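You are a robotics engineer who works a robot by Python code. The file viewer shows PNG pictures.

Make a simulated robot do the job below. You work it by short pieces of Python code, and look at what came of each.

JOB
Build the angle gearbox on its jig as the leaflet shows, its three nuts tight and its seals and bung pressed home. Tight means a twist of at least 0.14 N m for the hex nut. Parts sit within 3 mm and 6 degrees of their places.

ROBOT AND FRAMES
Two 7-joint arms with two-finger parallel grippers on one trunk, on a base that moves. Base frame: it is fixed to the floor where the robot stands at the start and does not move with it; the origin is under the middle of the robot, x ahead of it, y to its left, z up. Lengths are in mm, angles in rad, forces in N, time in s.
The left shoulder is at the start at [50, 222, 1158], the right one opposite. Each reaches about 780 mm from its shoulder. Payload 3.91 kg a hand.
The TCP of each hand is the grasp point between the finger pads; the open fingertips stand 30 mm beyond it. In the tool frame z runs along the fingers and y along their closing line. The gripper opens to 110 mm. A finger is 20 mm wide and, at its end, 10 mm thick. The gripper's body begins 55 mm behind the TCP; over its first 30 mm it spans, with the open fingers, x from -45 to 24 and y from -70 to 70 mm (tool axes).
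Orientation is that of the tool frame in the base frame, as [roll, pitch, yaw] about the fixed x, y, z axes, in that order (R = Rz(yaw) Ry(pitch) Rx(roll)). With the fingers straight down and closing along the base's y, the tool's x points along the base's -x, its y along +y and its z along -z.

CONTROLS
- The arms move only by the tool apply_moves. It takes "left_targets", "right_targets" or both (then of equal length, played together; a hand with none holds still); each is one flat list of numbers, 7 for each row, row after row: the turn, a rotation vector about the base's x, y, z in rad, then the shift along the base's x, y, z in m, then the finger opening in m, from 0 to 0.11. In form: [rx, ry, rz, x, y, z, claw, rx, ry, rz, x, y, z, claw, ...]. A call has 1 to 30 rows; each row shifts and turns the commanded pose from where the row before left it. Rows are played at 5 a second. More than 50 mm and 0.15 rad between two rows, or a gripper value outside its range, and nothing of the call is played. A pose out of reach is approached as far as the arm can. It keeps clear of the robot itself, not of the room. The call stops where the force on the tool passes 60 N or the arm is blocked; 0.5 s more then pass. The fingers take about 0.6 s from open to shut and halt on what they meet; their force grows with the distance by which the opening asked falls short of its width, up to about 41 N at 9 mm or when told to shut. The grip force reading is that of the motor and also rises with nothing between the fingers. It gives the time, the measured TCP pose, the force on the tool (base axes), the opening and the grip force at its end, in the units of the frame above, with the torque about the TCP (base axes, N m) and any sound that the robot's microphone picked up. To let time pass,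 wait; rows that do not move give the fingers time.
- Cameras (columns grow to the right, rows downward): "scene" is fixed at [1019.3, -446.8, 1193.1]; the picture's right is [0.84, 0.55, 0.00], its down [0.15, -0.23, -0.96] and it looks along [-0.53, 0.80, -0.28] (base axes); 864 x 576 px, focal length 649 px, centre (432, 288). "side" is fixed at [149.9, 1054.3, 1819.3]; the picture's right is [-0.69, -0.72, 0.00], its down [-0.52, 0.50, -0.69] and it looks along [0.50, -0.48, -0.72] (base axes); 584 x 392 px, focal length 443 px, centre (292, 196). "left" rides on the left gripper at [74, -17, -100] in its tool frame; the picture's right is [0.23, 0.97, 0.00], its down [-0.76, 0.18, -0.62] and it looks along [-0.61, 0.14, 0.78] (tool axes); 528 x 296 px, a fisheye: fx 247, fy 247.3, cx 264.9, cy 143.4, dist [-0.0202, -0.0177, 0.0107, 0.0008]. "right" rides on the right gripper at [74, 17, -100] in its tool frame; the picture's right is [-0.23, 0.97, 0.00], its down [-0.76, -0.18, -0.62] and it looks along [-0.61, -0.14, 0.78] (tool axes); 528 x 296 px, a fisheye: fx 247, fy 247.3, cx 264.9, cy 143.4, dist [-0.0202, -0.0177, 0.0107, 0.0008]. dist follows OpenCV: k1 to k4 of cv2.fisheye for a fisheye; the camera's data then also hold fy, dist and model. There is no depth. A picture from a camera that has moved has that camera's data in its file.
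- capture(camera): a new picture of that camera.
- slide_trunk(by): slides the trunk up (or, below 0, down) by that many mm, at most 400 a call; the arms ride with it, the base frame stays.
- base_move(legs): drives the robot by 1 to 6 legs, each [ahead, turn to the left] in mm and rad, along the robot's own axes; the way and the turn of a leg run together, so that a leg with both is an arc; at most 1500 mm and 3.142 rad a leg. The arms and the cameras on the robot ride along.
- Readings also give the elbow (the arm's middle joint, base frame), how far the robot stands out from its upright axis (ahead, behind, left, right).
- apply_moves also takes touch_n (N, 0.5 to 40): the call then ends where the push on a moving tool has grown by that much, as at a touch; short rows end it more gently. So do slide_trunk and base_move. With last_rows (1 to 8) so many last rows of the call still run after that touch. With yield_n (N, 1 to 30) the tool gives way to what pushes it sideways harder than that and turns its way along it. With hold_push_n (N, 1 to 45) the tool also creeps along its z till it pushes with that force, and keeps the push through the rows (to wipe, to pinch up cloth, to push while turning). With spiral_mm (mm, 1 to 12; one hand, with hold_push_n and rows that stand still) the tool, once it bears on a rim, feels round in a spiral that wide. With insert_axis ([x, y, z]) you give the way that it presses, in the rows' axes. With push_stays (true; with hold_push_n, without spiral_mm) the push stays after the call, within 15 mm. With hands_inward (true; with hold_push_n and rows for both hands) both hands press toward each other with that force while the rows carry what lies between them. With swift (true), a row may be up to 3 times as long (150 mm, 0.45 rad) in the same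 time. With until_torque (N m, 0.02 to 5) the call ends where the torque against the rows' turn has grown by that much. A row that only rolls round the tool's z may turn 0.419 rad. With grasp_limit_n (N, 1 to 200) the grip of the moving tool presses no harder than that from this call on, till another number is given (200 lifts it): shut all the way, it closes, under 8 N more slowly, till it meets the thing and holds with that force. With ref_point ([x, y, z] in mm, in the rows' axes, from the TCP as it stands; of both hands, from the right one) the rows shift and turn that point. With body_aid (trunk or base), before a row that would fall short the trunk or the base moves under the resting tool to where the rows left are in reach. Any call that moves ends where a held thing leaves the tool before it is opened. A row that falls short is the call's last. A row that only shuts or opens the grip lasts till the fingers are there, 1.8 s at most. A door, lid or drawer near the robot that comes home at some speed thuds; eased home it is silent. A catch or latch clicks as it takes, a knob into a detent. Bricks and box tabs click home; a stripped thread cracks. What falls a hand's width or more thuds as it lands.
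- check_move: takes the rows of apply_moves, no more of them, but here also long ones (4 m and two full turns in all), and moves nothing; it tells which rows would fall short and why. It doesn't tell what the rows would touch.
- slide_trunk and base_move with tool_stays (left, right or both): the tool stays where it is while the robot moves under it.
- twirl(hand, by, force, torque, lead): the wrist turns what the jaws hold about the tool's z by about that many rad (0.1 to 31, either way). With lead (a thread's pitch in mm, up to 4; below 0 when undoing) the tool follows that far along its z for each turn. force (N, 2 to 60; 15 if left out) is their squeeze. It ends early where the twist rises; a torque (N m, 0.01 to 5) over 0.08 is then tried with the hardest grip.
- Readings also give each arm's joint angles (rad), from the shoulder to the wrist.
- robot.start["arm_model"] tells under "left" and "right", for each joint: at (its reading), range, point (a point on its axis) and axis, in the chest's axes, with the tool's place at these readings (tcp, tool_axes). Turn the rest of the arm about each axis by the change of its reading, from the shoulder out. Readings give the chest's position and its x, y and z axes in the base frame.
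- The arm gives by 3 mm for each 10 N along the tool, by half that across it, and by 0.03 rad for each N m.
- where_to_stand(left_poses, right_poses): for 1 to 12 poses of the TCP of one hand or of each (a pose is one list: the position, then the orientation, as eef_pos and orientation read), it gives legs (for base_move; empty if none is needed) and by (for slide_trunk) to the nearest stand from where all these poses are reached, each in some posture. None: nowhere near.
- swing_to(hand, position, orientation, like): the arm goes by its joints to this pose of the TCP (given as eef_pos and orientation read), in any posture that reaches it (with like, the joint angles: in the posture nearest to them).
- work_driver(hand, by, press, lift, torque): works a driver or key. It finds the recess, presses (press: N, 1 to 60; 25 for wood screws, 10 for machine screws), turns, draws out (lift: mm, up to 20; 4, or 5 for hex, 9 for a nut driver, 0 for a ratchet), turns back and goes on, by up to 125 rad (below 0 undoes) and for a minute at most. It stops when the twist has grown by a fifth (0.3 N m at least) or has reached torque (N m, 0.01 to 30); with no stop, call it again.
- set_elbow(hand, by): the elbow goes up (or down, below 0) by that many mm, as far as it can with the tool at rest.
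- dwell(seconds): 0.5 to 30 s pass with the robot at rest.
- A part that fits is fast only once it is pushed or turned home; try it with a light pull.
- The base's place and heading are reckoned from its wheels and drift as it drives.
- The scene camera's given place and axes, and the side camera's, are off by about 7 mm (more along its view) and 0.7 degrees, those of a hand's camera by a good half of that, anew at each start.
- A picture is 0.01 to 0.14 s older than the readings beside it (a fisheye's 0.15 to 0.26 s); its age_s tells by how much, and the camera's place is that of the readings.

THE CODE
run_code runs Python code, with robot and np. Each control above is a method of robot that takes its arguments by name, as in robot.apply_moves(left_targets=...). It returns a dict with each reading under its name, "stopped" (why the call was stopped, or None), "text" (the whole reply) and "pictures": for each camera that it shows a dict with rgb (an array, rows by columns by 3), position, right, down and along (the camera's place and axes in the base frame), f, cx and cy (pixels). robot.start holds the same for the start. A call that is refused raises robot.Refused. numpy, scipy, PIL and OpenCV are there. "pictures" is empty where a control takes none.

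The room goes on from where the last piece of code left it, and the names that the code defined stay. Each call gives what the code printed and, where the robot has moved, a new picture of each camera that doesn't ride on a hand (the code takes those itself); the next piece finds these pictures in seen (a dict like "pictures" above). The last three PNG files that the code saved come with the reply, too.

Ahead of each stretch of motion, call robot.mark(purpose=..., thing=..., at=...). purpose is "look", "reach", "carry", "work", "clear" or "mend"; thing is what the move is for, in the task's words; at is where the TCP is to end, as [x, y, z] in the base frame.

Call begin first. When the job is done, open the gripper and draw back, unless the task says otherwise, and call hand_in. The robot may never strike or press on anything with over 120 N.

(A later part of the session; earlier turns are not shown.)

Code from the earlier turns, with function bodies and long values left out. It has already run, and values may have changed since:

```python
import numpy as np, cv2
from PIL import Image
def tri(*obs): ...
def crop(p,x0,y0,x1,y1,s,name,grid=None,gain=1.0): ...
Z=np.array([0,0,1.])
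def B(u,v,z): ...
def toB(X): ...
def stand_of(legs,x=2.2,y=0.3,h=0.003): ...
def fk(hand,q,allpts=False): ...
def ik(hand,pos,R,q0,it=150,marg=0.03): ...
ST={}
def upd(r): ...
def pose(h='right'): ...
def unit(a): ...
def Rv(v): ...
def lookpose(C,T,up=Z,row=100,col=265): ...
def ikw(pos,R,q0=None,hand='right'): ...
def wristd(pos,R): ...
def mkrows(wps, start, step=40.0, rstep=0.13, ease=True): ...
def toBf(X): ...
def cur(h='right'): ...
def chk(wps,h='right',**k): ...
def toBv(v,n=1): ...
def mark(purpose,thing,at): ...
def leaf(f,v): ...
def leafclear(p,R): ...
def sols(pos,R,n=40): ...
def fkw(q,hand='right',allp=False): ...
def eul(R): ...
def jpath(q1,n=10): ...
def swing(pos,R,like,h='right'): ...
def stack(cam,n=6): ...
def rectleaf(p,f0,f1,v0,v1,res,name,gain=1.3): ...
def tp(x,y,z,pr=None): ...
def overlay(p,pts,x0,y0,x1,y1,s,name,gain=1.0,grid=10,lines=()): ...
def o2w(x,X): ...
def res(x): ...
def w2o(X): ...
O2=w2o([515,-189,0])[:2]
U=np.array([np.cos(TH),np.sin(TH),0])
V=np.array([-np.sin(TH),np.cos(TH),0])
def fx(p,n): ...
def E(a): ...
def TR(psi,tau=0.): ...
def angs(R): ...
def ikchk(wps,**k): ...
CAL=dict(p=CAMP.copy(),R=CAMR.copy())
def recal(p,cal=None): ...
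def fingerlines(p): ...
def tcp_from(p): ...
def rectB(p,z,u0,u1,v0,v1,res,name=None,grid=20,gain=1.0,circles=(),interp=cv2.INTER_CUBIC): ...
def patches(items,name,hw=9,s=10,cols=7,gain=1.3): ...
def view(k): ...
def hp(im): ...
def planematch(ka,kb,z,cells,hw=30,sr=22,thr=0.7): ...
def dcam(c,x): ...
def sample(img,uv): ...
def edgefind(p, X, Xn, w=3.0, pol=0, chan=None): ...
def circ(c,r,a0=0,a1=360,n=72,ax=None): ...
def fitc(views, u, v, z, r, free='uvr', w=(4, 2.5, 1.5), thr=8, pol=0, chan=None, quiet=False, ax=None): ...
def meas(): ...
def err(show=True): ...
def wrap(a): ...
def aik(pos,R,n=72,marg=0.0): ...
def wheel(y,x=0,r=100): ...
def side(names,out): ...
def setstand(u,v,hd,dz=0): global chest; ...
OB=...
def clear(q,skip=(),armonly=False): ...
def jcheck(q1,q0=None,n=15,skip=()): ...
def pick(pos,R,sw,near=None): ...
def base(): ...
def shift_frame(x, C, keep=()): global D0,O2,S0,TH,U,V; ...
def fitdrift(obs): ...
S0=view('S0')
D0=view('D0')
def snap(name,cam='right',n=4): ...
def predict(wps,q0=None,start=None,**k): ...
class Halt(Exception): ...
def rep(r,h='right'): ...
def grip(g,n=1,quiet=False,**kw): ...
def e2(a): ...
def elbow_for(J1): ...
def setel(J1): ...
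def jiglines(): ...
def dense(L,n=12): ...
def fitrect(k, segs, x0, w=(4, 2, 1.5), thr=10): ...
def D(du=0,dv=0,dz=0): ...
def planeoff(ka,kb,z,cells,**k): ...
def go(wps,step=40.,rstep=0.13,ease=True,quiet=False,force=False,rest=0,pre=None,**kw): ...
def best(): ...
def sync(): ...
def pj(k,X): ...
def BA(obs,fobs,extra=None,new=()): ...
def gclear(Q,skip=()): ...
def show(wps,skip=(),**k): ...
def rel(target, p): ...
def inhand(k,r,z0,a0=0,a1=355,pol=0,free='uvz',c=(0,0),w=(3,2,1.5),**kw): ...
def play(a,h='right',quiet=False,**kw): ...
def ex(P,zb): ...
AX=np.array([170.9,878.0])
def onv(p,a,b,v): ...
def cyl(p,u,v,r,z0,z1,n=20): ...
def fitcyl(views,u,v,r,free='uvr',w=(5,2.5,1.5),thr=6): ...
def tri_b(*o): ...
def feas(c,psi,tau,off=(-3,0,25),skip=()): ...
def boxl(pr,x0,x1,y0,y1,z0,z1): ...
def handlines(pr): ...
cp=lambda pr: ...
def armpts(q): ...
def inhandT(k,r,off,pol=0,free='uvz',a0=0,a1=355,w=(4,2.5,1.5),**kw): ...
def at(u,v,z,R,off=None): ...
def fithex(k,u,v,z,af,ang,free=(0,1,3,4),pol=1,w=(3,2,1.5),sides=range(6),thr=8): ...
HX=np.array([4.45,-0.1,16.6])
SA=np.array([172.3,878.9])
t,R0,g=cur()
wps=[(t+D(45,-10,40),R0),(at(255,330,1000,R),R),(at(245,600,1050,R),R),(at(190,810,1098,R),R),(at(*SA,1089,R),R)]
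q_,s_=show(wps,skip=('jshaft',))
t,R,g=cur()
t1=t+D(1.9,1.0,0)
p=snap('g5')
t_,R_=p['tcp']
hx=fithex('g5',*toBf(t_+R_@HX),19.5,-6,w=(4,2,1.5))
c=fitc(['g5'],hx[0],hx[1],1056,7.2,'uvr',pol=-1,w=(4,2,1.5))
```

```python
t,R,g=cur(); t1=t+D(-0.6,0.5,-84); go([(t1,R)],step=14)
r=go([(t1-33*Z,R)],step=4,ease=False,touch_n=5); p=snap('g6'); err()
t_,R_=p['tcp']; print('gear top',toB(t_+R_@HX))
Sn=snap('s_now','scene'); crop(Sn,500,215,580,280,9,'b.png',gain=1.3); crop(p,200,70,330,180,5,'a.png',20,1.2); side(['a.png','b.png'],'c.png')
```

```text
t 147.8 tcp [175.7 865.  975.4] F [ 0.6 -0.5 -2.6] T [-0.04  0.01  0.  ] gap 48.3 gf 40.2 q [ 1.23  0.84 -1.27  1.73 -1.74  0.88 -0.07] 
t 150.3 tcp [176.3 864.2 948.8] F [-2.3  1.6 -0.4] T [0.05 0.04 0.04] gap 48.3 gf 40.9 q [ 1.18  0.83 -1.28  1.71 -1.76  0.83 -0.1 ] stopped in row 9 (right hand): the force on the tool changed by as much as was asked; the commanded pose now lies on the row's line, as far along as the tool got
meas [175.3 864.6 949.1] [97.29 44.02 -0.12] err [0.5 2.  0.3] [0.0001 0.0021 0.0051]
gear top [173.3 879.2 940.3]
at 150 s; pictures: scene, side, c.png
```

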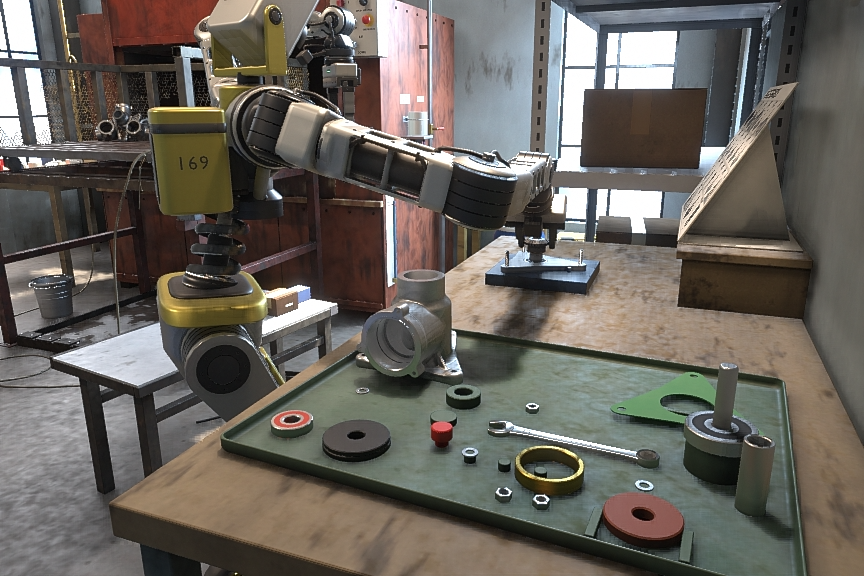

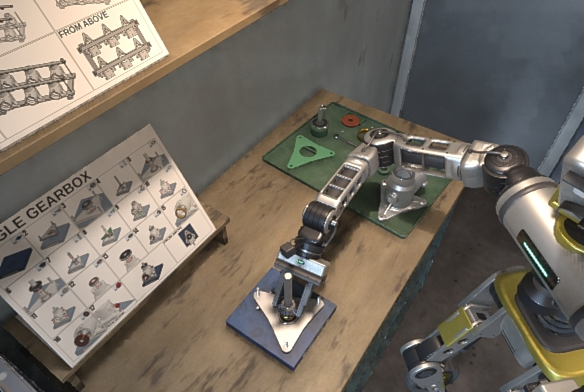

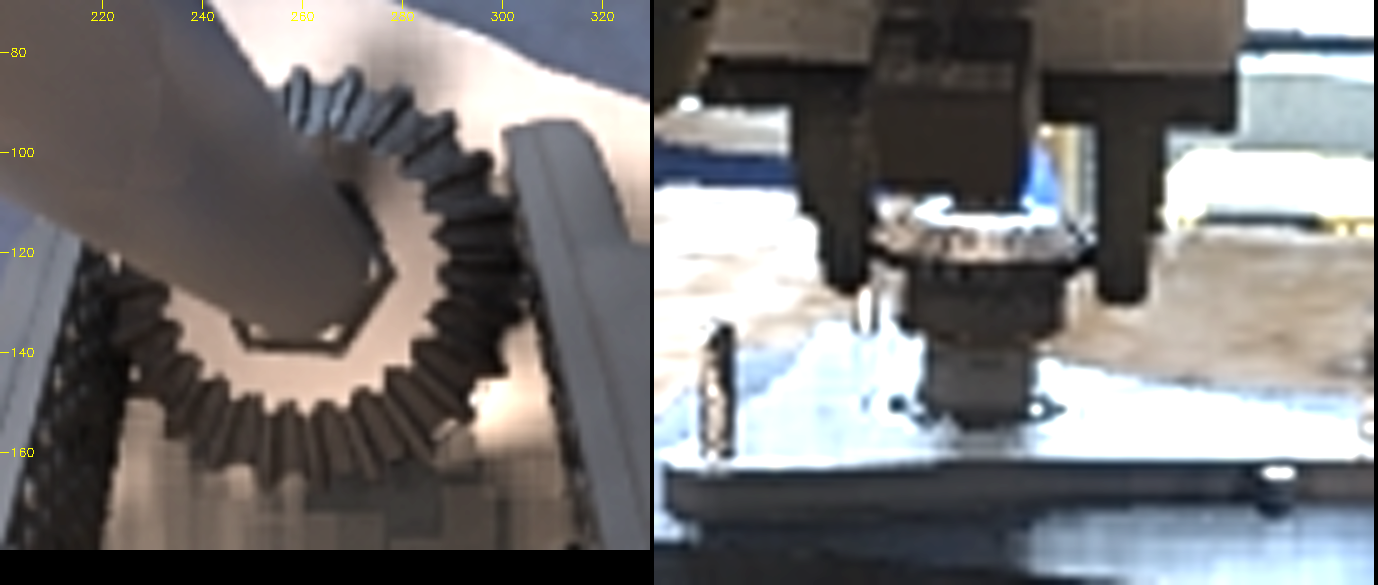

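```python
mark('clear','bevel gear',pose()[0]); grip(62); p=snap('g7')
print('cart top',tri_b((S0,728.3,365),(D0,321.3,105.3)),'bearing',tri_b((S0,721,424),(view('b1'),57,196),(D0,319.3,121.5)))
for z in(908,912,916): fitc([('S0',180,370)],486,238,z,31,'uvr',w=(6,3,2))
fitcyl([('S0',870,920),('b1',875,920)],513,186,12,'uvr'); fitcyl([('S0',935,968),('b1',920,935)],486,238,8.5,'uvr')
crop(S0,670,350,790,525,5,'a.png',10,1.5); crop(view('b1'),0,110,100,215,7,'b.png',10,1.5); side(['a.png','b.png'],'c.png')
```

```text
t 150.9 tcp [176.4 863.8 948.5] F [ 0.2 -0.4  0.1] T [ 0.02 -0.02 -0.01] gap 62.7 gf 0.0 q [ 1.18  0.84 -1.28  1.71 -1.76  0.83 -0.09] 
cart top (array([487.4, 235.2, 971.4]), [0.6, 0.6]) bearing (array([487.2, 242.5, 908.4]), [1.3, 3.1, 1.9])
{'u': 487.84, 'v': 241.06, 'z': 908.0, 'r': 31.56} n 68 med 0.18 inl 0.66
{'u': 482.33, 'v': 238.64, 'z': 912.0, 'r': 30.45} n 61 med 0.71 inl 0.44
{'u': 488.29, 'v': 228.04, 'z': 916.0, 'r': 26.7} n 61 med 0.2 inl 0.79
{'u': 513.06, 'v': 185.35, 'r': 11.93} 75 0.16
{'u': 488.22, 'v': 244.22, 'r': 8.01} 77 0.16
at 151 s; pictures: scene, side, c.png
```

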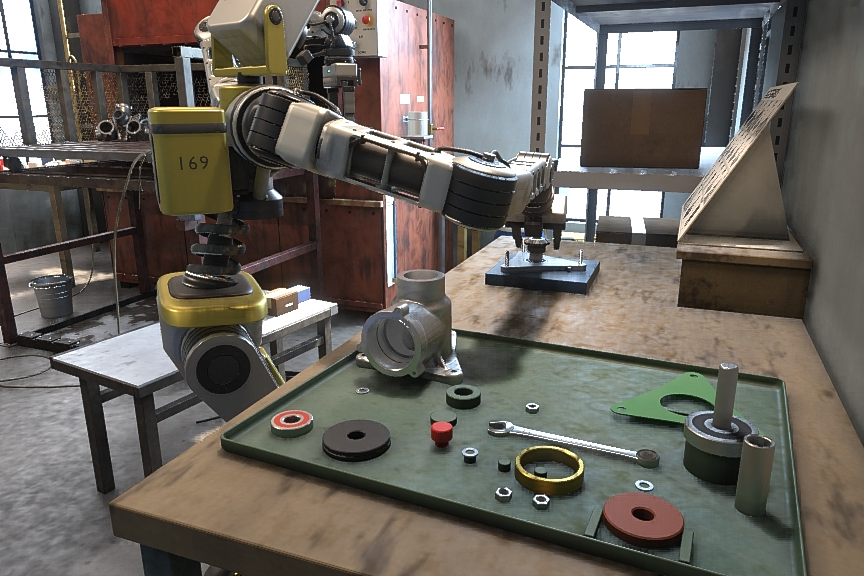

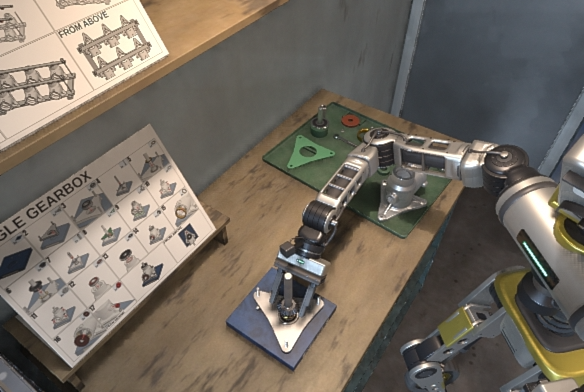

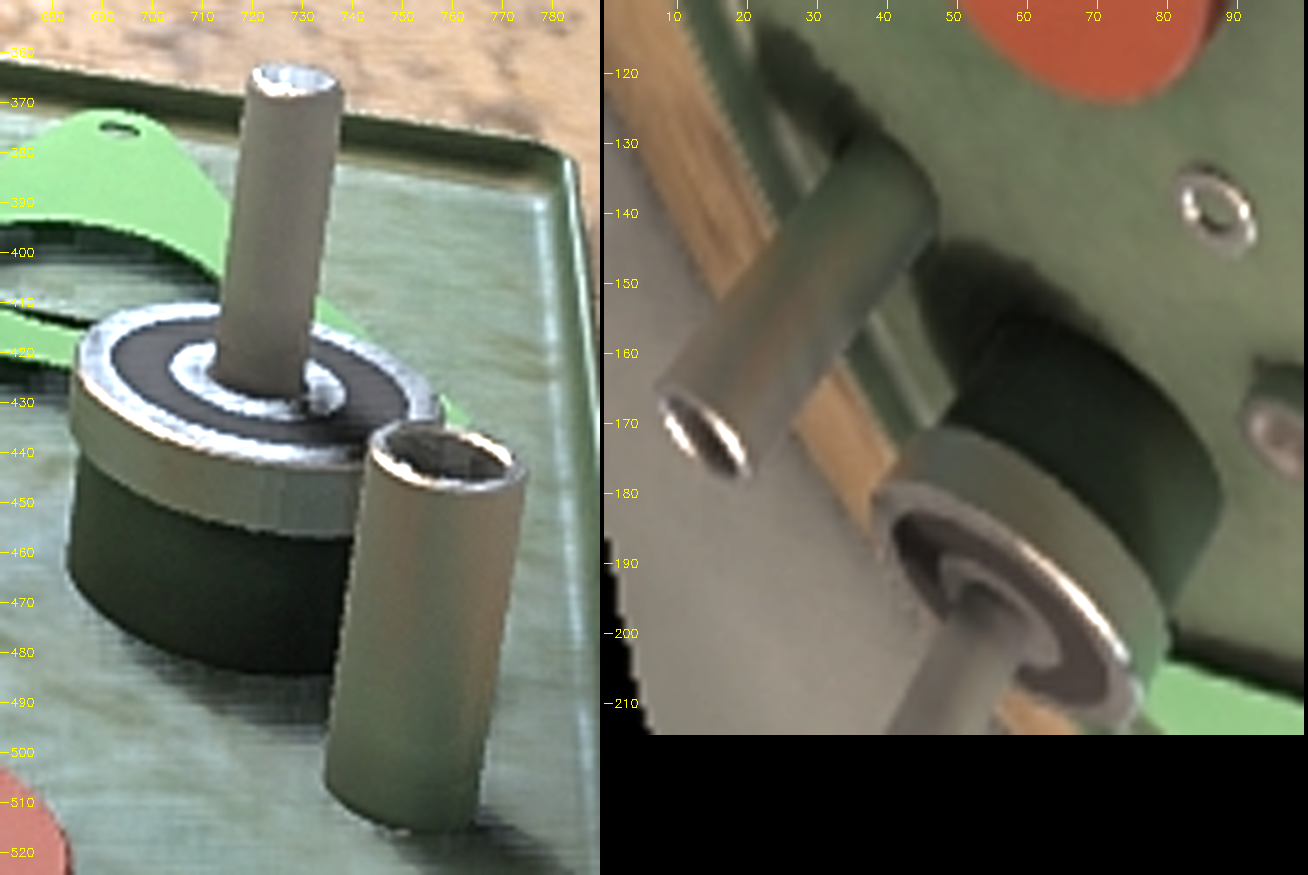

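```python
OB.update(cart=(488,242,9,970),cartb=(488,242,32,909),tube=(513,185.4,12,928),jgear=(171.5,879,26,941))
t,R,g=cur(); Rt=TR(12,46); OFFT=np.array([-1,0,20.]); gt=B(513,185.4,918)-Rt@OFFT
wps=[(t+D(4,-30,25),R,62),(B(290,600,1015),TR(70,44),50),(B(390,290,1010),TR(25,46),40),(gt+D(-25,-2,48),Rt,38),(gt+32*Z,Rt,38)]
q_,s_=show(wps,skip=('jshaft','jig','jgear','tube')); show([(gt,Rt,36)],q0=q_,start=s_,step=15,skip=('tube',))
```

```text
rows 21 worst 0.2 arm clear (57, 'hous') qend [ 1.44  1.72 -1.79  0.8  -0.84  0.62 -0.66] margin [1.53 0.42 0.78 0.47 1.13 1.14 2.34] maxwd 555 elbow z 1091
   hand clear (0, 'cart')
rows 3 worst 0.2 arm clear (85, 'cart') qend [ 1.47  1.68 -1.99  0.75 -0.59  0.55 -0.81] margin [1.49 0.85 0.58 0.72 2.1  1.41 2.19] maxwd 559 elbow z 1153
   hand clear (-2, 'cartb')
at 151 s; pictures: none, as the robot has not moved
```

```python
def boxpts(x0,x1,y0,y1,z0,z1,s=4):
    g=[np.linspace(a,b,max(2,int(np.ceil((b-a)/s))+1)) for a,b in((x0,x1),(y0,y1),(z0,z1))]
    P=np.stack(np.meshgrid(*g,indexing='ij'),-1).reshape(-1,3)
    m=(P[:,0]==x0)|(P[:,0]==x1)|(P[:,1]==y0)|(P[:,1]==y1)|(P[:,2]==z0)|(P[:,2]==z1); return P[m]
_cam=boxpts(-14,14,-14,14,-29,1)@CAL['R'].T+CAL['p']
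_br=np.concatenate([boxpts(-6,6,-6,6,-6,6,6)+np.array([80,19,-118])*(1-s)+np.array([36,8,-125])*s for s in np.linspace(0,1,6)])
_fl=np.array([[38*np.cos(a),38*np.sin(a),z] for a in np.linspace(0,6.28,36) for z in np.arange(-190,-104,8)])
HBODY=dict(body=boxpts(-24,24,-64,64,-105,-55),box=boxpts(-45,-24,-18,18,-97,-56),cam=_cam,br=_br,fl=_fl)
def handpts(g):
    d=dict(HBODY)
    for s,n in((1,'f+'),(-1,'f-')):
        P=np.concatenate([boxpts(-10,10,0,10,0,30,2.5),boxpts(-10,10,0,15,-48,0,4),boxpts(-13,13,0,16,-55,-46,4)]); P=P.copy(); P[:,1]=s*(P[:,1]+g/2); d[n]=P
    return d
def toBm(X): return (X-np.array([O2[0],O2[1],0]))@np.stack([U,V,Z],1)
def sd(P,o):
    if o[0]=='h':   # level cylinder: start point, azimuth, length, radius
        _,c,az,L,r=o; e=np.r_[e2(az),0]; d=P-np.array(c); s=d@e; rad=np.linalg.norm(d-s[:,None]*e,axis=1)-r; ax=np.maximum(-s,s-L)
    else:
        u,v,r,zt=o; rad=np.hypot(P[:,0]-u,P[:,1]-v)-r; ax=P[:,2]-zt
    return np.where((rad<0)&(ax<0),np.maximum(rad,ax),np.hypot(np.maximum(rad,0),np.maximum(ax,0)))
def hclear(t,R,g,obs,parts=None):
    out=[]
    for n,P in handpts(g).items():
        if parts and n not in parts: continue
        Pb=toBm(P@R.T+t)
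        for k,o in obs.items(): out.append((round(float(sd(Pb,o).min()),1),n,k))
    return sorted(out)
def pclear(wps,obs,start=None,top=3):
    a,pp=mkrows(wps,start or cur(),12,0.06); best={}
    for t,R,g in pp:
        for d,n,k in hclear(t,R,g,obs)[:4]:
            if d<best.get((n,k),(1e9,))[0]: best[(n,k)]=(d,n,k,toB(t).round().tolist())
    print(sorted(best.values())[:top])
obs={k:OB[k] for k in('cart','cartb','tube','hous','jshaft','jgear')}
wps=[(t+D(4,-30,25),R,62),(B(290,600,1020),TR(70,44),50),(B(385,290,1020),TR(25,46),40),(gt+D(-30,-5,50),Rt,38),(gt+32*Z,Rt,38)]
pclear(wps+[(gt,Rt,36)],obs,top=6)
```

```text
[(1.8, 'f-', 'cartb', [500.0, 183.0, 933.0]), (3.9, 'f-', 'jgear', [175.0, 858.0, 954.0]), (6.0, 'f+', 'tube', [500.0, 183.0, 933.0]), (6.0, 'f-', 'tube', [500.0, 183.0, 933.0]), (6.1, 'f+', 'jgear', [175.0, 858.0, 954.0]), (17.6, 'f-', 'cart', [500.0, 183.0, 963.0])]
at 151 s; pictures: none, as the robot has not moved
```

```python
OFFT=np.array([-2,0,22.]); gt=B(513,185.4,921)-Rt@OFFT
wps=[(t+D(4,-30,25),R,62),(B(290,600,1020),TR(70,44),50),(B(385,290,1020),TR(25,46),40),(gt+D(-30,-5,50),Rt,38),(gt+30*Z,Rt,36)]
pclear(wps+[(gt,Rt,35)],obs,top=4)
mark('reach','spacer sleeve',gt); go(wps,rest=3); p=snap('t1'); err()
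c=fitc(['t1'],513,185.4,927.4,11.6,'uvr',pol=-1,w=(5,3,1.5)); 
overlay(p,[],0,0,528,215,2.5,'a.png',1.2,20,[circ(B(*c[:3]),c[3])])
```

```text
[(3.5, 'f-', 'cartb', [499.0, 182.0, 938.0]), (3.9, 'f-', 'jgear', [175.0, 858.0, 954.0]), (5.5, 'f+', 'tube', [499.0, 182.0, 938.0]), (5.5, 'f-', 'tube', [499.0, 182.0, 938.0])]
t 155.8 tcp [500.6 181.8 967.2] F [ 0.7 -0.3 -0.3] T [-0.02  0.01 -0.03] gap 36.2 gf 0.0 q [ 1.42  1.72 -1.77  0.79 -0.82  0.63 -0.67] 
meas [498.9 180.3 968.3] [12.11 46.21  0.28] err [ 0.1 -2.1  0.6] [-0.004  -0.0046  0.0019]
{'u': 510.5, 'v': 183.89, 'z': 927.4, 'r': 11.59} n 62 med 0.21 inl 0.82
at 156 s; pictures: scene, side, a.png
```

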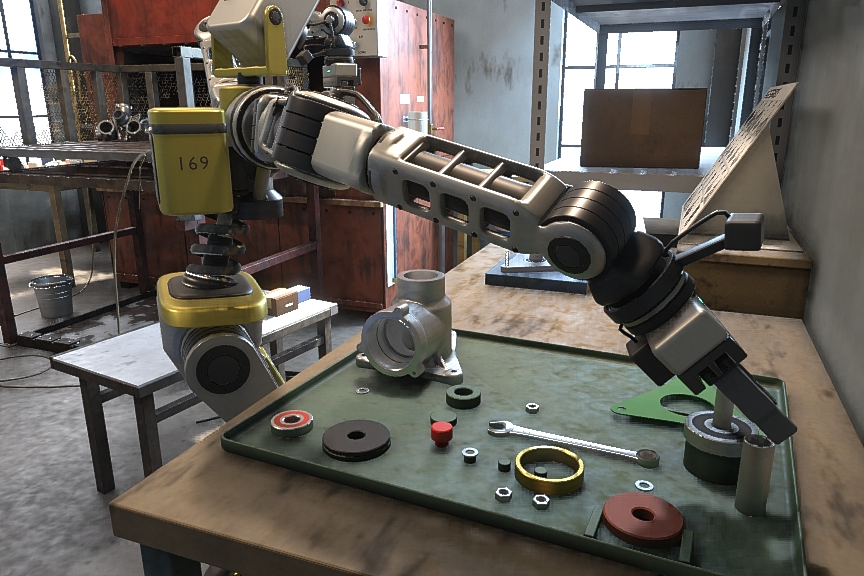

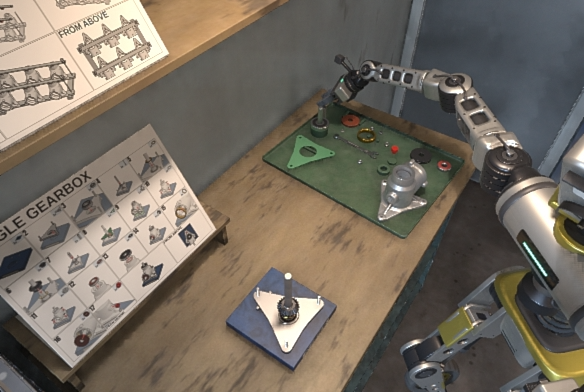

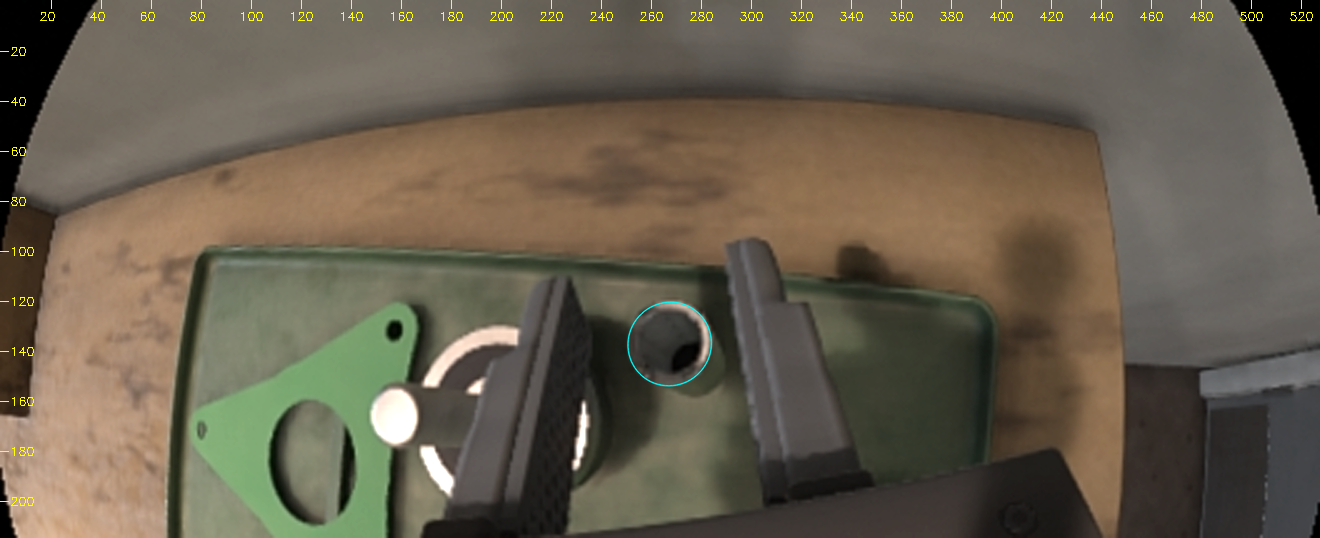

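```python
g2=gt+D(-2.0,0.3,0); go([(g2,Rt,35)],step=10); grip(0)
mark('carry','spacer sleeve',B(*AX,1013)); go([(g2+D(-8,-4,55),Rt)],step=18,rest=2); p=snap('t2'); err()
X,x=inhandT('t2',11.6,Rt.T@(Rt@OFFT+6.4*Z),-1,'uvr'); X2,x2=inhandT('t2',9,X,1,'uvr'); print(angs(p['tcp'][1]))
Sn=snap('s_t2','scene'); fitcyl([('s_t2',x[2]-55,x[2]-35)],x[0],x[1],12,'ur'); fitcyl([('s_t2',x[2]-30,x[2]-20)],x[0],x[1],12,'ur')
overlay(p,[],225,85,305,165,7,'a.png',1.3,10,[circ(B(*x[:3]),x[3]),circ(B(x[0],x[1],x[2]-63.5),9),circ(B(x[0],x[1],x[2]-63.5),12)]); crop(Sn,690,340,830,490,4,'b.png',20,1.2); side(['a.png','b.png'],'c.png')
```

```text
t 157.0 tcp [496.  183.5 936.6] F [-0.9  0.3 -0.1] T [-0.04 -0.06 -0.01] gap 35.6 gf 0.1 q [ 1.42  1.7  -1.92  0.8  -0.65  0.54 -0.76] 
t 157.6 tcp [496.9 182.6 937.7] F [-0.1 -0.9  1.1] T [-0.02 -0.03 -0.01] gap 21.4 gf 40.7 q [ 1.42  1.7  -1.92  0.8  -0.65  0.54 -0.76] 
t 159.0 tcp [490.5 178.3 992.4] F [ 0.2  0.1 -0.2] T [-0.04  0.03  0.  ] gap 21.3 gf 41.3 q [ 1.33  1.8  -1.58  0.89 -0.98  0.68 -0.56] 
meas [489.  178.  993.3] [11.93 46.04  0.11] err [ 0.1 -0.7  0.6] [-0.0017 -0.0011 -0.0012]
{'u': 505.32, 'v': 181.7, 'z': 982.98, 'r': 11.18} n 61 med 0.19 inl 0.9
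   in tool [ 4.19 -0.24 19.2 ]
{'u': 505.16, 'v': 181.66, 'z': 982.98, 'r': 9.55} n 57 med 0.15 inl 0.91
   in tool [ 4.08 -0.23 19.08]
(np.float64(11.93), np.float64(46.04), np.float64(0.11))
{'u': 506.19, 'v': 181.7, 'r': 11.87} 39 0.18
{'u': 506.26, 'v': 181.7, 'r': 11.8} 40 0.18
at 159 s; pictures: scene, side, c.png
```

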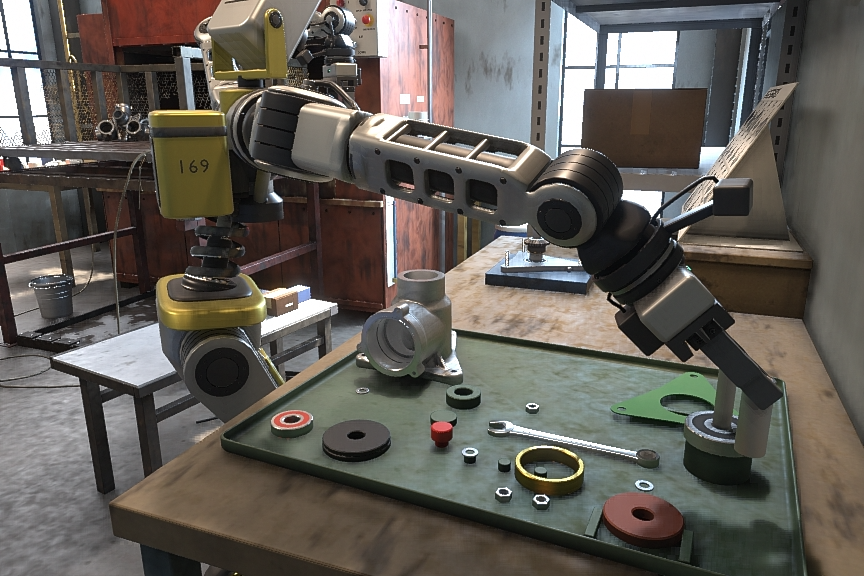

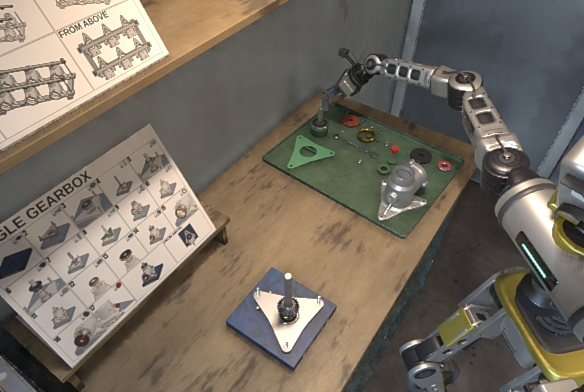

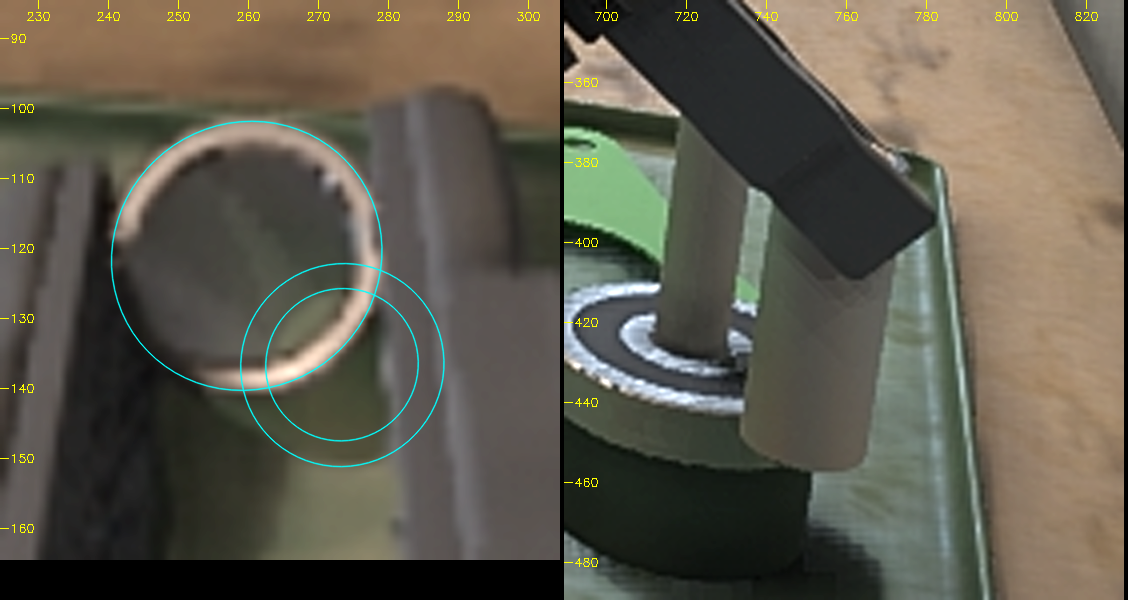

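```python
OB.pop('tube'); HX=np.array([4.1,-0.22,19.1]); R=TR(90,46); SA=np.array([172.6,879.2]); t,R0,g=cur(); BIAS=D(0,-1.7,0)
wps=[(t+D(-70,-10,30),R0),(at(370,330,1045,TR(35,46)),TR(35,46)),(at(290,620,1095,TR(70,46)),TR(70,46)),(at(190,820,1135,R),R),(at(*SA,1125,R)+BIAS,R)]
q_,s_=show(wps,skip=('jshaft',)); show([(at(*SA,1004,R),R)],q0=q_,start=s_,skip=('jshaft','jig','jgear'))
go(wps,rest=4); p=snap('t3'); err()
X,x=inhandT('t3',11.2,HX,-1,'uvr')
overlay(p,[],225,85,305,165,7,'a.png',1.2,10,[circ(B(*x[:3]),x[3]),circ(B(x[0],x[1],x[2]-63.5),9),circ(B(*SA,1056),7.2)])
Dn=snap('d_now','side'); Sn=snap('s_now','scene'); crop(Dn,270,235,310,300,9,'b.png',10,1.2); crop(Sn,515,130,560,200,8,'d.png',10,1.2); side(['a.png','b.png','d.png'],'c.png')
```

```text
rows 23 worst 0.1 arm clear (84, 'hous') qend [ 1.36  0.74 -0.89  1.76 -1.76  1.33  0.15] margin [1.61 0.34 1.01 0.5  1.1  0.66 2.49] maxwd 530 elbow z 1118
   hand clear (42, 'cart')
rows 4 worst 0.0 arm clear (35, 'hous') qend [ 1.09  0.8  -0.97  1.83 -1.93  1.08  0.12] margin [1.66 1.16 1.59 0.68 0.94 0.72 2.86] maxwd 398 elbow z 1064
   hand clear (35, 'hous')
t 164.4 tcp [ 170.9  864.2 1134.1] F [ 0.5 -0.1 -1.6] T [-0.04 -0.03 -0.02] gap 21.3 gf 40.9 q [ 1.4   0.74 -0.94  1.76 -1.75  1.3   0.17] 
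meas [ 169.6  863.8 1132.6] [89.78 46.39  0.32] err [-3.2  2.9 -2.8] [ 0.0068 -0.0056 -0.0038]
{'u': 169.49, 'v': 880.6, 'z': 1122.35, 'r': 11.24} n 72 med 0.18 inl 0.93
   in tool [ 4.18 -0.26 19.18]
at 164 s; pictures: scene, side, c.png
```

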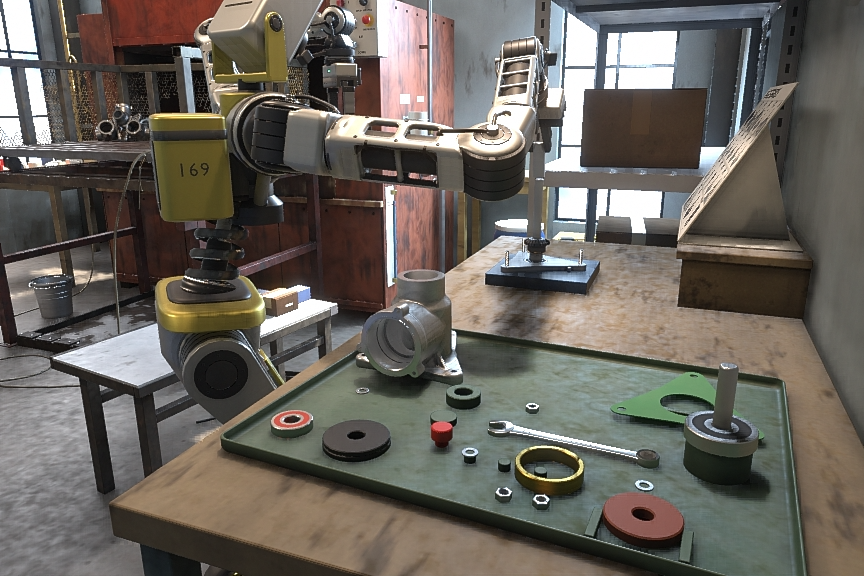

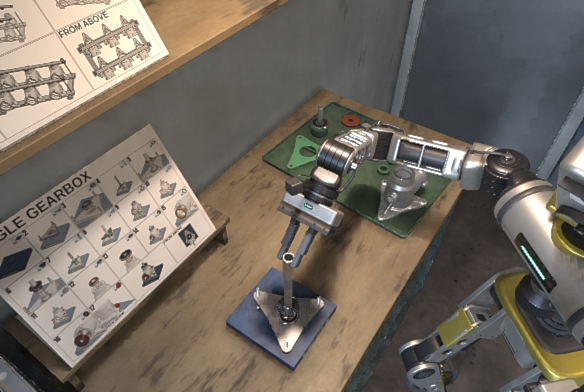

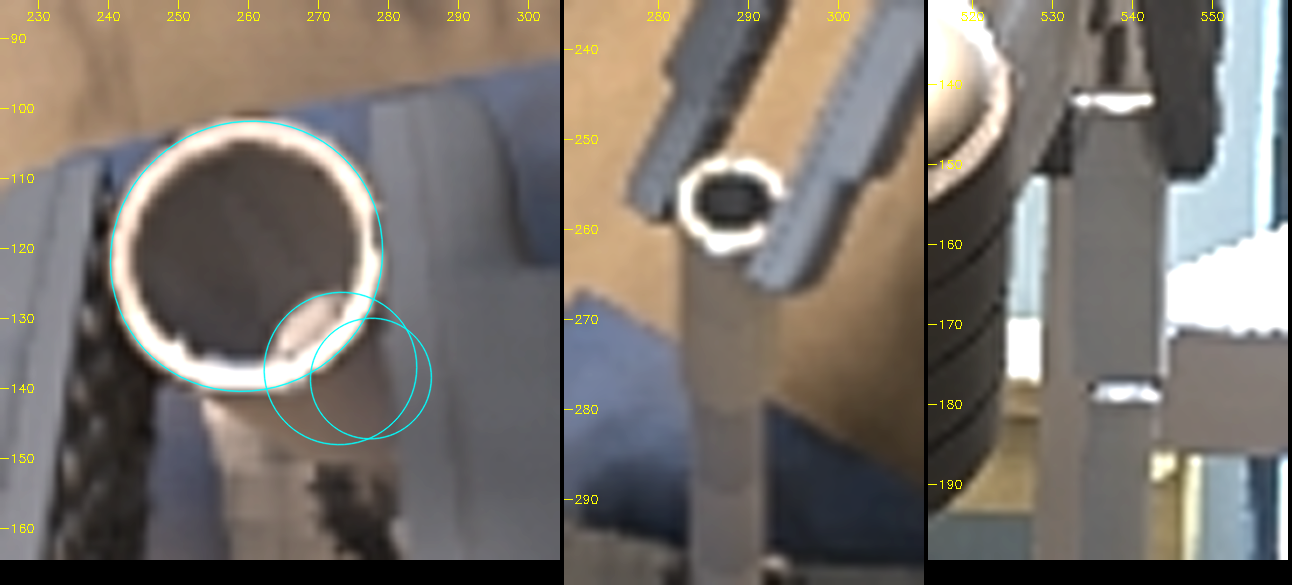

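```python
print(ST['chest position'],ST['robot x, y, heading'])
t,R,g=cur(); t1=t+D(0.5,0,0); go([(t1,R)],quiet=True,rest=1); err()
r=go([(t1-20*Z,R)],step=2.5,ease=False,touch_n=3); err(); print(ST['chest position'])
```

```text
[124.4, 320.3, 1149.6] [123.5, 320.1, 0.966]
meas [ 171.4  862.7 1132.9] [89.73 46.29  0.2 ] err [-2.   1.8 -2.4] [ 0.005  -0.0036 -0.0048]
t 167.2 tcp [ 174.2  862.2 1114.7] F [-0.7 -0.1 -1.1] T [0.02 0.03 0.02] gap 21.3 gf 41.5 q [ 1.35  0.77 -0.95  1.78 -1.77  1.26  0.15] 
meas [ 172.1  861.4 1114.5] [89.85 46.36  0.2 ] err [-1.2  0.5 -0.8] [ 0.0063 -0.0035 -0.0027]
[124.3, 320.3, 1149.6]
at 167 s; pictures: scene, side
```

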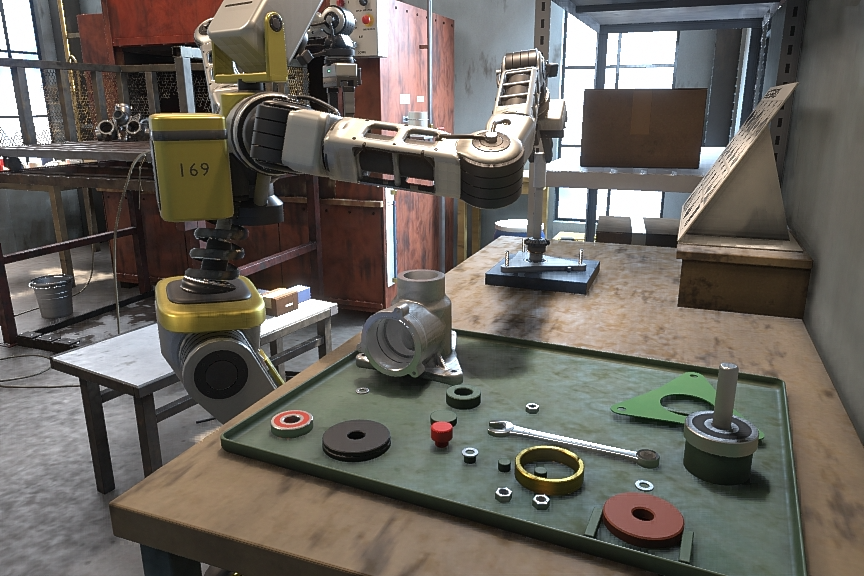

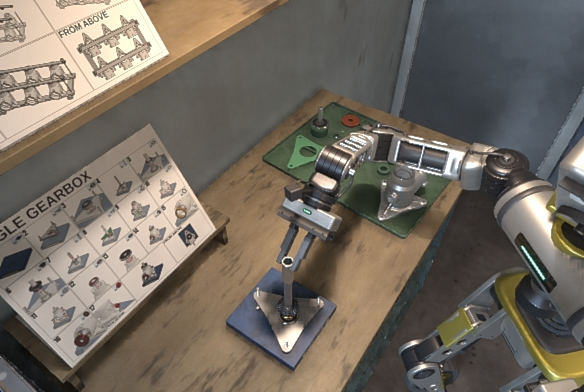

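```python
t,R,g=cur(); t1=t+D(-0.7,0.3,-91); go([(t1,R)],step=13)
r=go([(t1-16*Z,R)],step=4,ease=False,touch_n=5); p=snap('t4'); err()
t_,R_=p['tcp']; print('tube top',toB(t_+R_@HX), 'elbow',toB(ST['right_elbow']))
mark('clear','spacer sleeve',pose()[0]); grip(40)
Sn=snap('s_now','scene'); crop(Sn,495,170,590,280,6,'b.png',gain=1.3)
G=view('t1'); a=rectB(G,873.3,380,545,290,465,0.3,gain=1.1); b=rectB(view('plate2'),873.3,380,545,290,465,0.3,gain=1.2); Image.fromarray(np.hstack([a,b])).save('a.png'); side(['b.png','a.png'],'c.png')
```

```text
t 169.1 tcp [ 171.2  863.2 1022.6] F [ 0.6  0.7 -0.7] T [0.06 0.02 0.  ] gap 21.3 gf 41.0 q [ 1.14  0.81 -1.02  1.84 -1.92  1.07  0.14] 
t 170.6 tcp [ 172.8  862.5 1014.1] F [-0.3  0.7  0.7] T [ 0.07  0.03 -0.02] gap 21.3 gf 41.1 q [ 1.12  0.81 -1.02  1.84 -1.93  1.05  0.14] stopped in row 4 (right hand): the force on the tool changed by as much as was asked; the commanded pose now lies on the row's line, as far along as the tool got
meas [ 171.1  862.1 1016. ] [89.85 46.13  0.32] err [-1.5  0.9  1.9] [ 0.0023 -0.0056 -0.0027]
tube top [ 171.   878.7 1005.7] elbow [ 188.   444.9 1068.2]
t 171.4 tcp [ 172.8  862.4 1013.7] F [-0.5  0.6  0.8] T [-0.05 -0.01  0.03] gap 40.4 gf 0.0 q [ 1.12  0.81 -1.02  1.84 -1.93  1.05  0.14]
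at 171 s; pictures: scene, side, c.png
```

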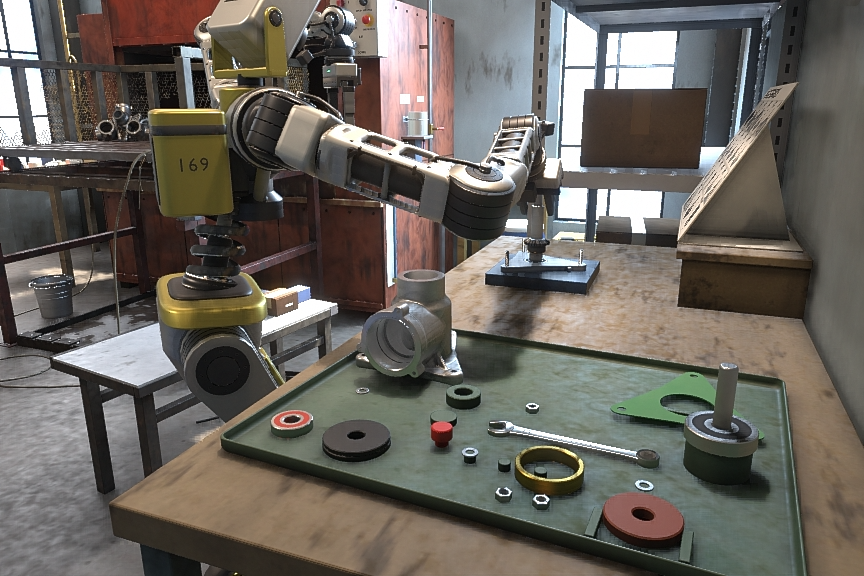

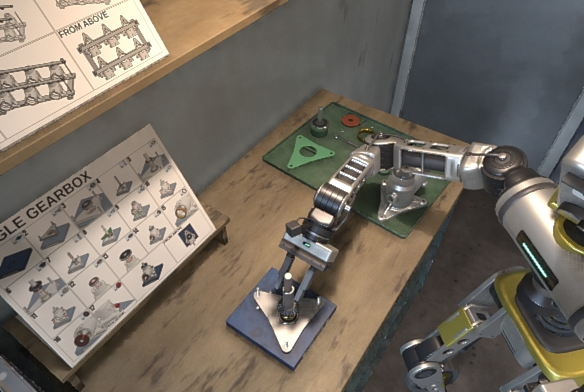

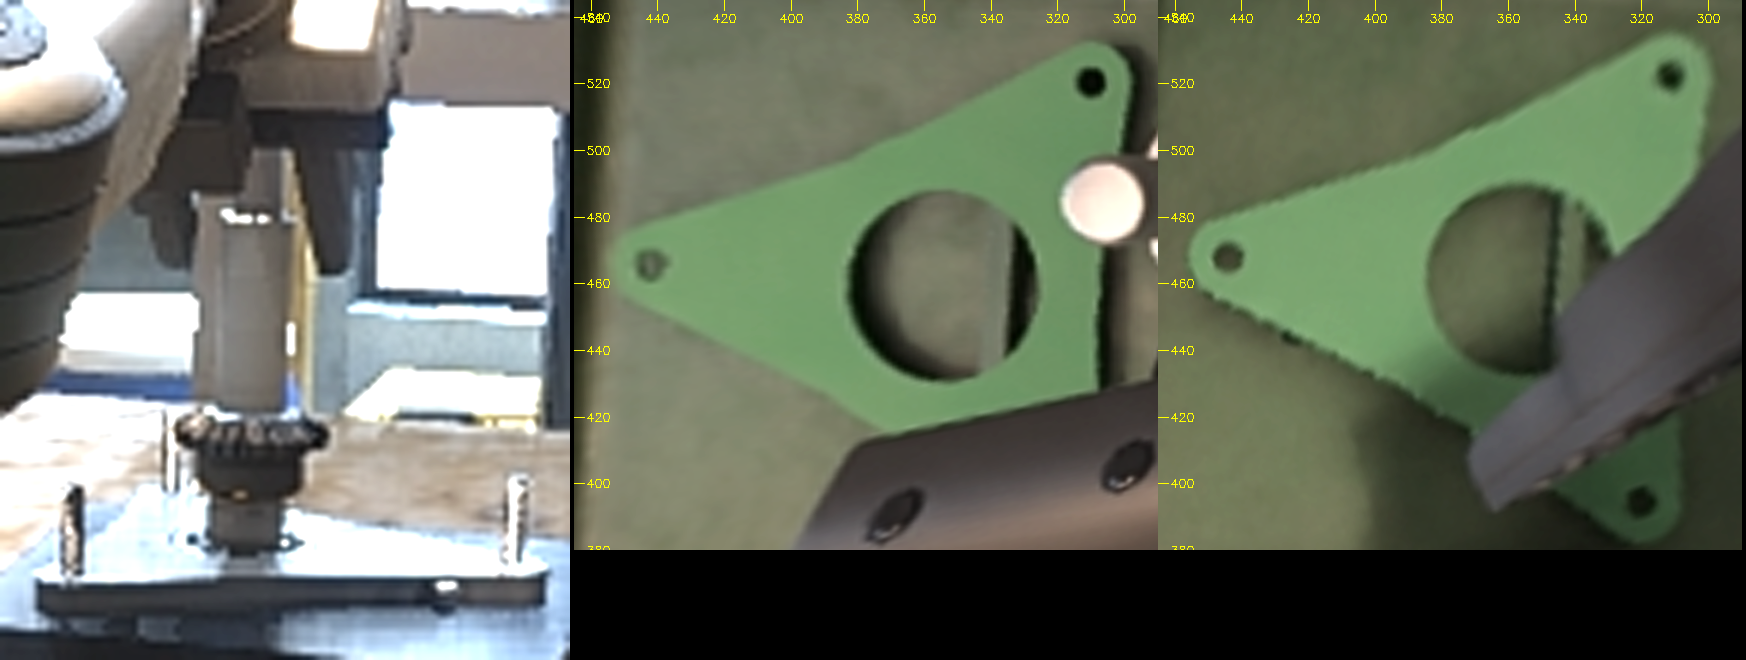

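```python
OB['jtube']=(171.5,879,12,1005); GC=np.array([460.3,354.3]); GA=86.5
Rk=TR(GA,-7); OFFK=np.array([0,0,26.]); gk=B(*(GC+55*e2(GA)),872.0)-Rk@OFFK
t,R,g=cur()
wps=[(t+D(5,-45,22),R,44),(B(330,660,1030),TR(88,22),60),(gk+D(-15,30,75),TR(GA,-3),76),(gk+32*Z,Rk,76)]
q_,s_=show(wps,skip=('jshaft','jtube')); q2,s2=show([(gk,Rk,76)],q0=q_,start=s_,step=15)
Rk2=TR(0,-7); f=lambda z:B(171.5+55,879,z)-Rk2@OFFK
q3,s3=show([(gk+45*Z,Rk),(B(400,560,1030),TR(60,-7)),(B(280,780,1098),TR(15,-7)),(f(1068),Rk2)],q0=q2,start=s2,skip=('jshaft',)); show([(f(900),Rk2)],q0=q3,start=s3,skip=('jshaft','jig','jtube','jgear'))
print(hclear(f(900),Rk2,61,{k:OB[k] for k in('jshaft','jtube','jgear')})[:3])
```

```text
rows 15 worst 0.2 arm clear (46, 'hous') qend [ 1.27  1.12 -1.13  0.67 -1.89  1.61 -1.21] margin [1.66 1.29 1.43 0.55 0.97 0.28 1.8 ] maxwd 567 elbow z 1081
   hand clear (46, 'hous')
rows 3 worst 0.2 arm clear (74, 'hous') qend [ 1.2   1.1  -1.13  0.63 -1.87  1.54 -1.21] margin [1.72 1.45 1.43 0.59 0.98 0.42 1.79] maxwd 570 elbow z 1111
   hand clear (74, 'hous')
rows 17 worst 0.3 arm clear (82, 'hous') qend [ 1.73  0.21 -1.35  0.64 -1.56  1.88  1.25] margin [1.24 0.62 1.21 0.6  0.94 0.03 1.76] maxwd 569 elbow z 1120
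   hand clear (73, 'jtube')
rows 5 worst 0.1 arm clear (27, 'jshaft') qend [ 1.43  0.29 -1.41  0.78 -1.63  1.6   1.28] margin [1.29 0.64 1.15 0.66 1.23 0.16 1.71] maxwd 564 elbow z 1121
   hand clear (85, 'leaflet')
[(8.4, 'box', 'jtube'), (11.9, 'box', 'jshaft'), (25.6, 'fl', 'jshaft')]
at 171 s; pictures: none, as the robot has not moved
```

```python
mark('reach','gasket',gk); go(wps,rest=3); p=snap('k1'); err()
c=fitc([('k1',0,355)],*GC,873.3,28.7,'uvr',w=(6,3,1.5)); h=fitc(['k1'],*(GC+90*e2(GA)),873.3,4.5,'uvr',w=(6,3,1.5)); print('az',np.degrees(np.arctan2(*(h-c)[1::-1])),np.linalg.norm((h-c)[:2]))
overlay(p,[],100,0,430,215,3.5,'a.png',1.2,20,[circ(B(*c[:3]),c[3]),circ(B(*h[:3]),h[3])])
```

```text
t 175.5 tcp [465.4 413.3 931.9] F [0.  0.1 0.4] T [ 0.03  0.   -0.01] gap 75.9 gf 0.0 q [ 1.26  1.11 -1.09  0.65 -1.93  1.62 -1.22] 
meas [465.1 413.4 932.6] [86.6  -6.86  0.28] err [1.3 1.  2.8] [ 0.0021 -0.005   0.0018]
{'u': 460.44, 'v': 354.57, 'z': 873.3, 'r': 28.87} n 72 med 0.16 inl 0.96
{'u': 466.76, 'v': 442.68, 'z': 873.3, 'r': 4.64} n 72 med 0.12 inl 1.0
az 85.89880792505322 88.34349086410226
at 176 s; pictures: scene, side, a.png
```

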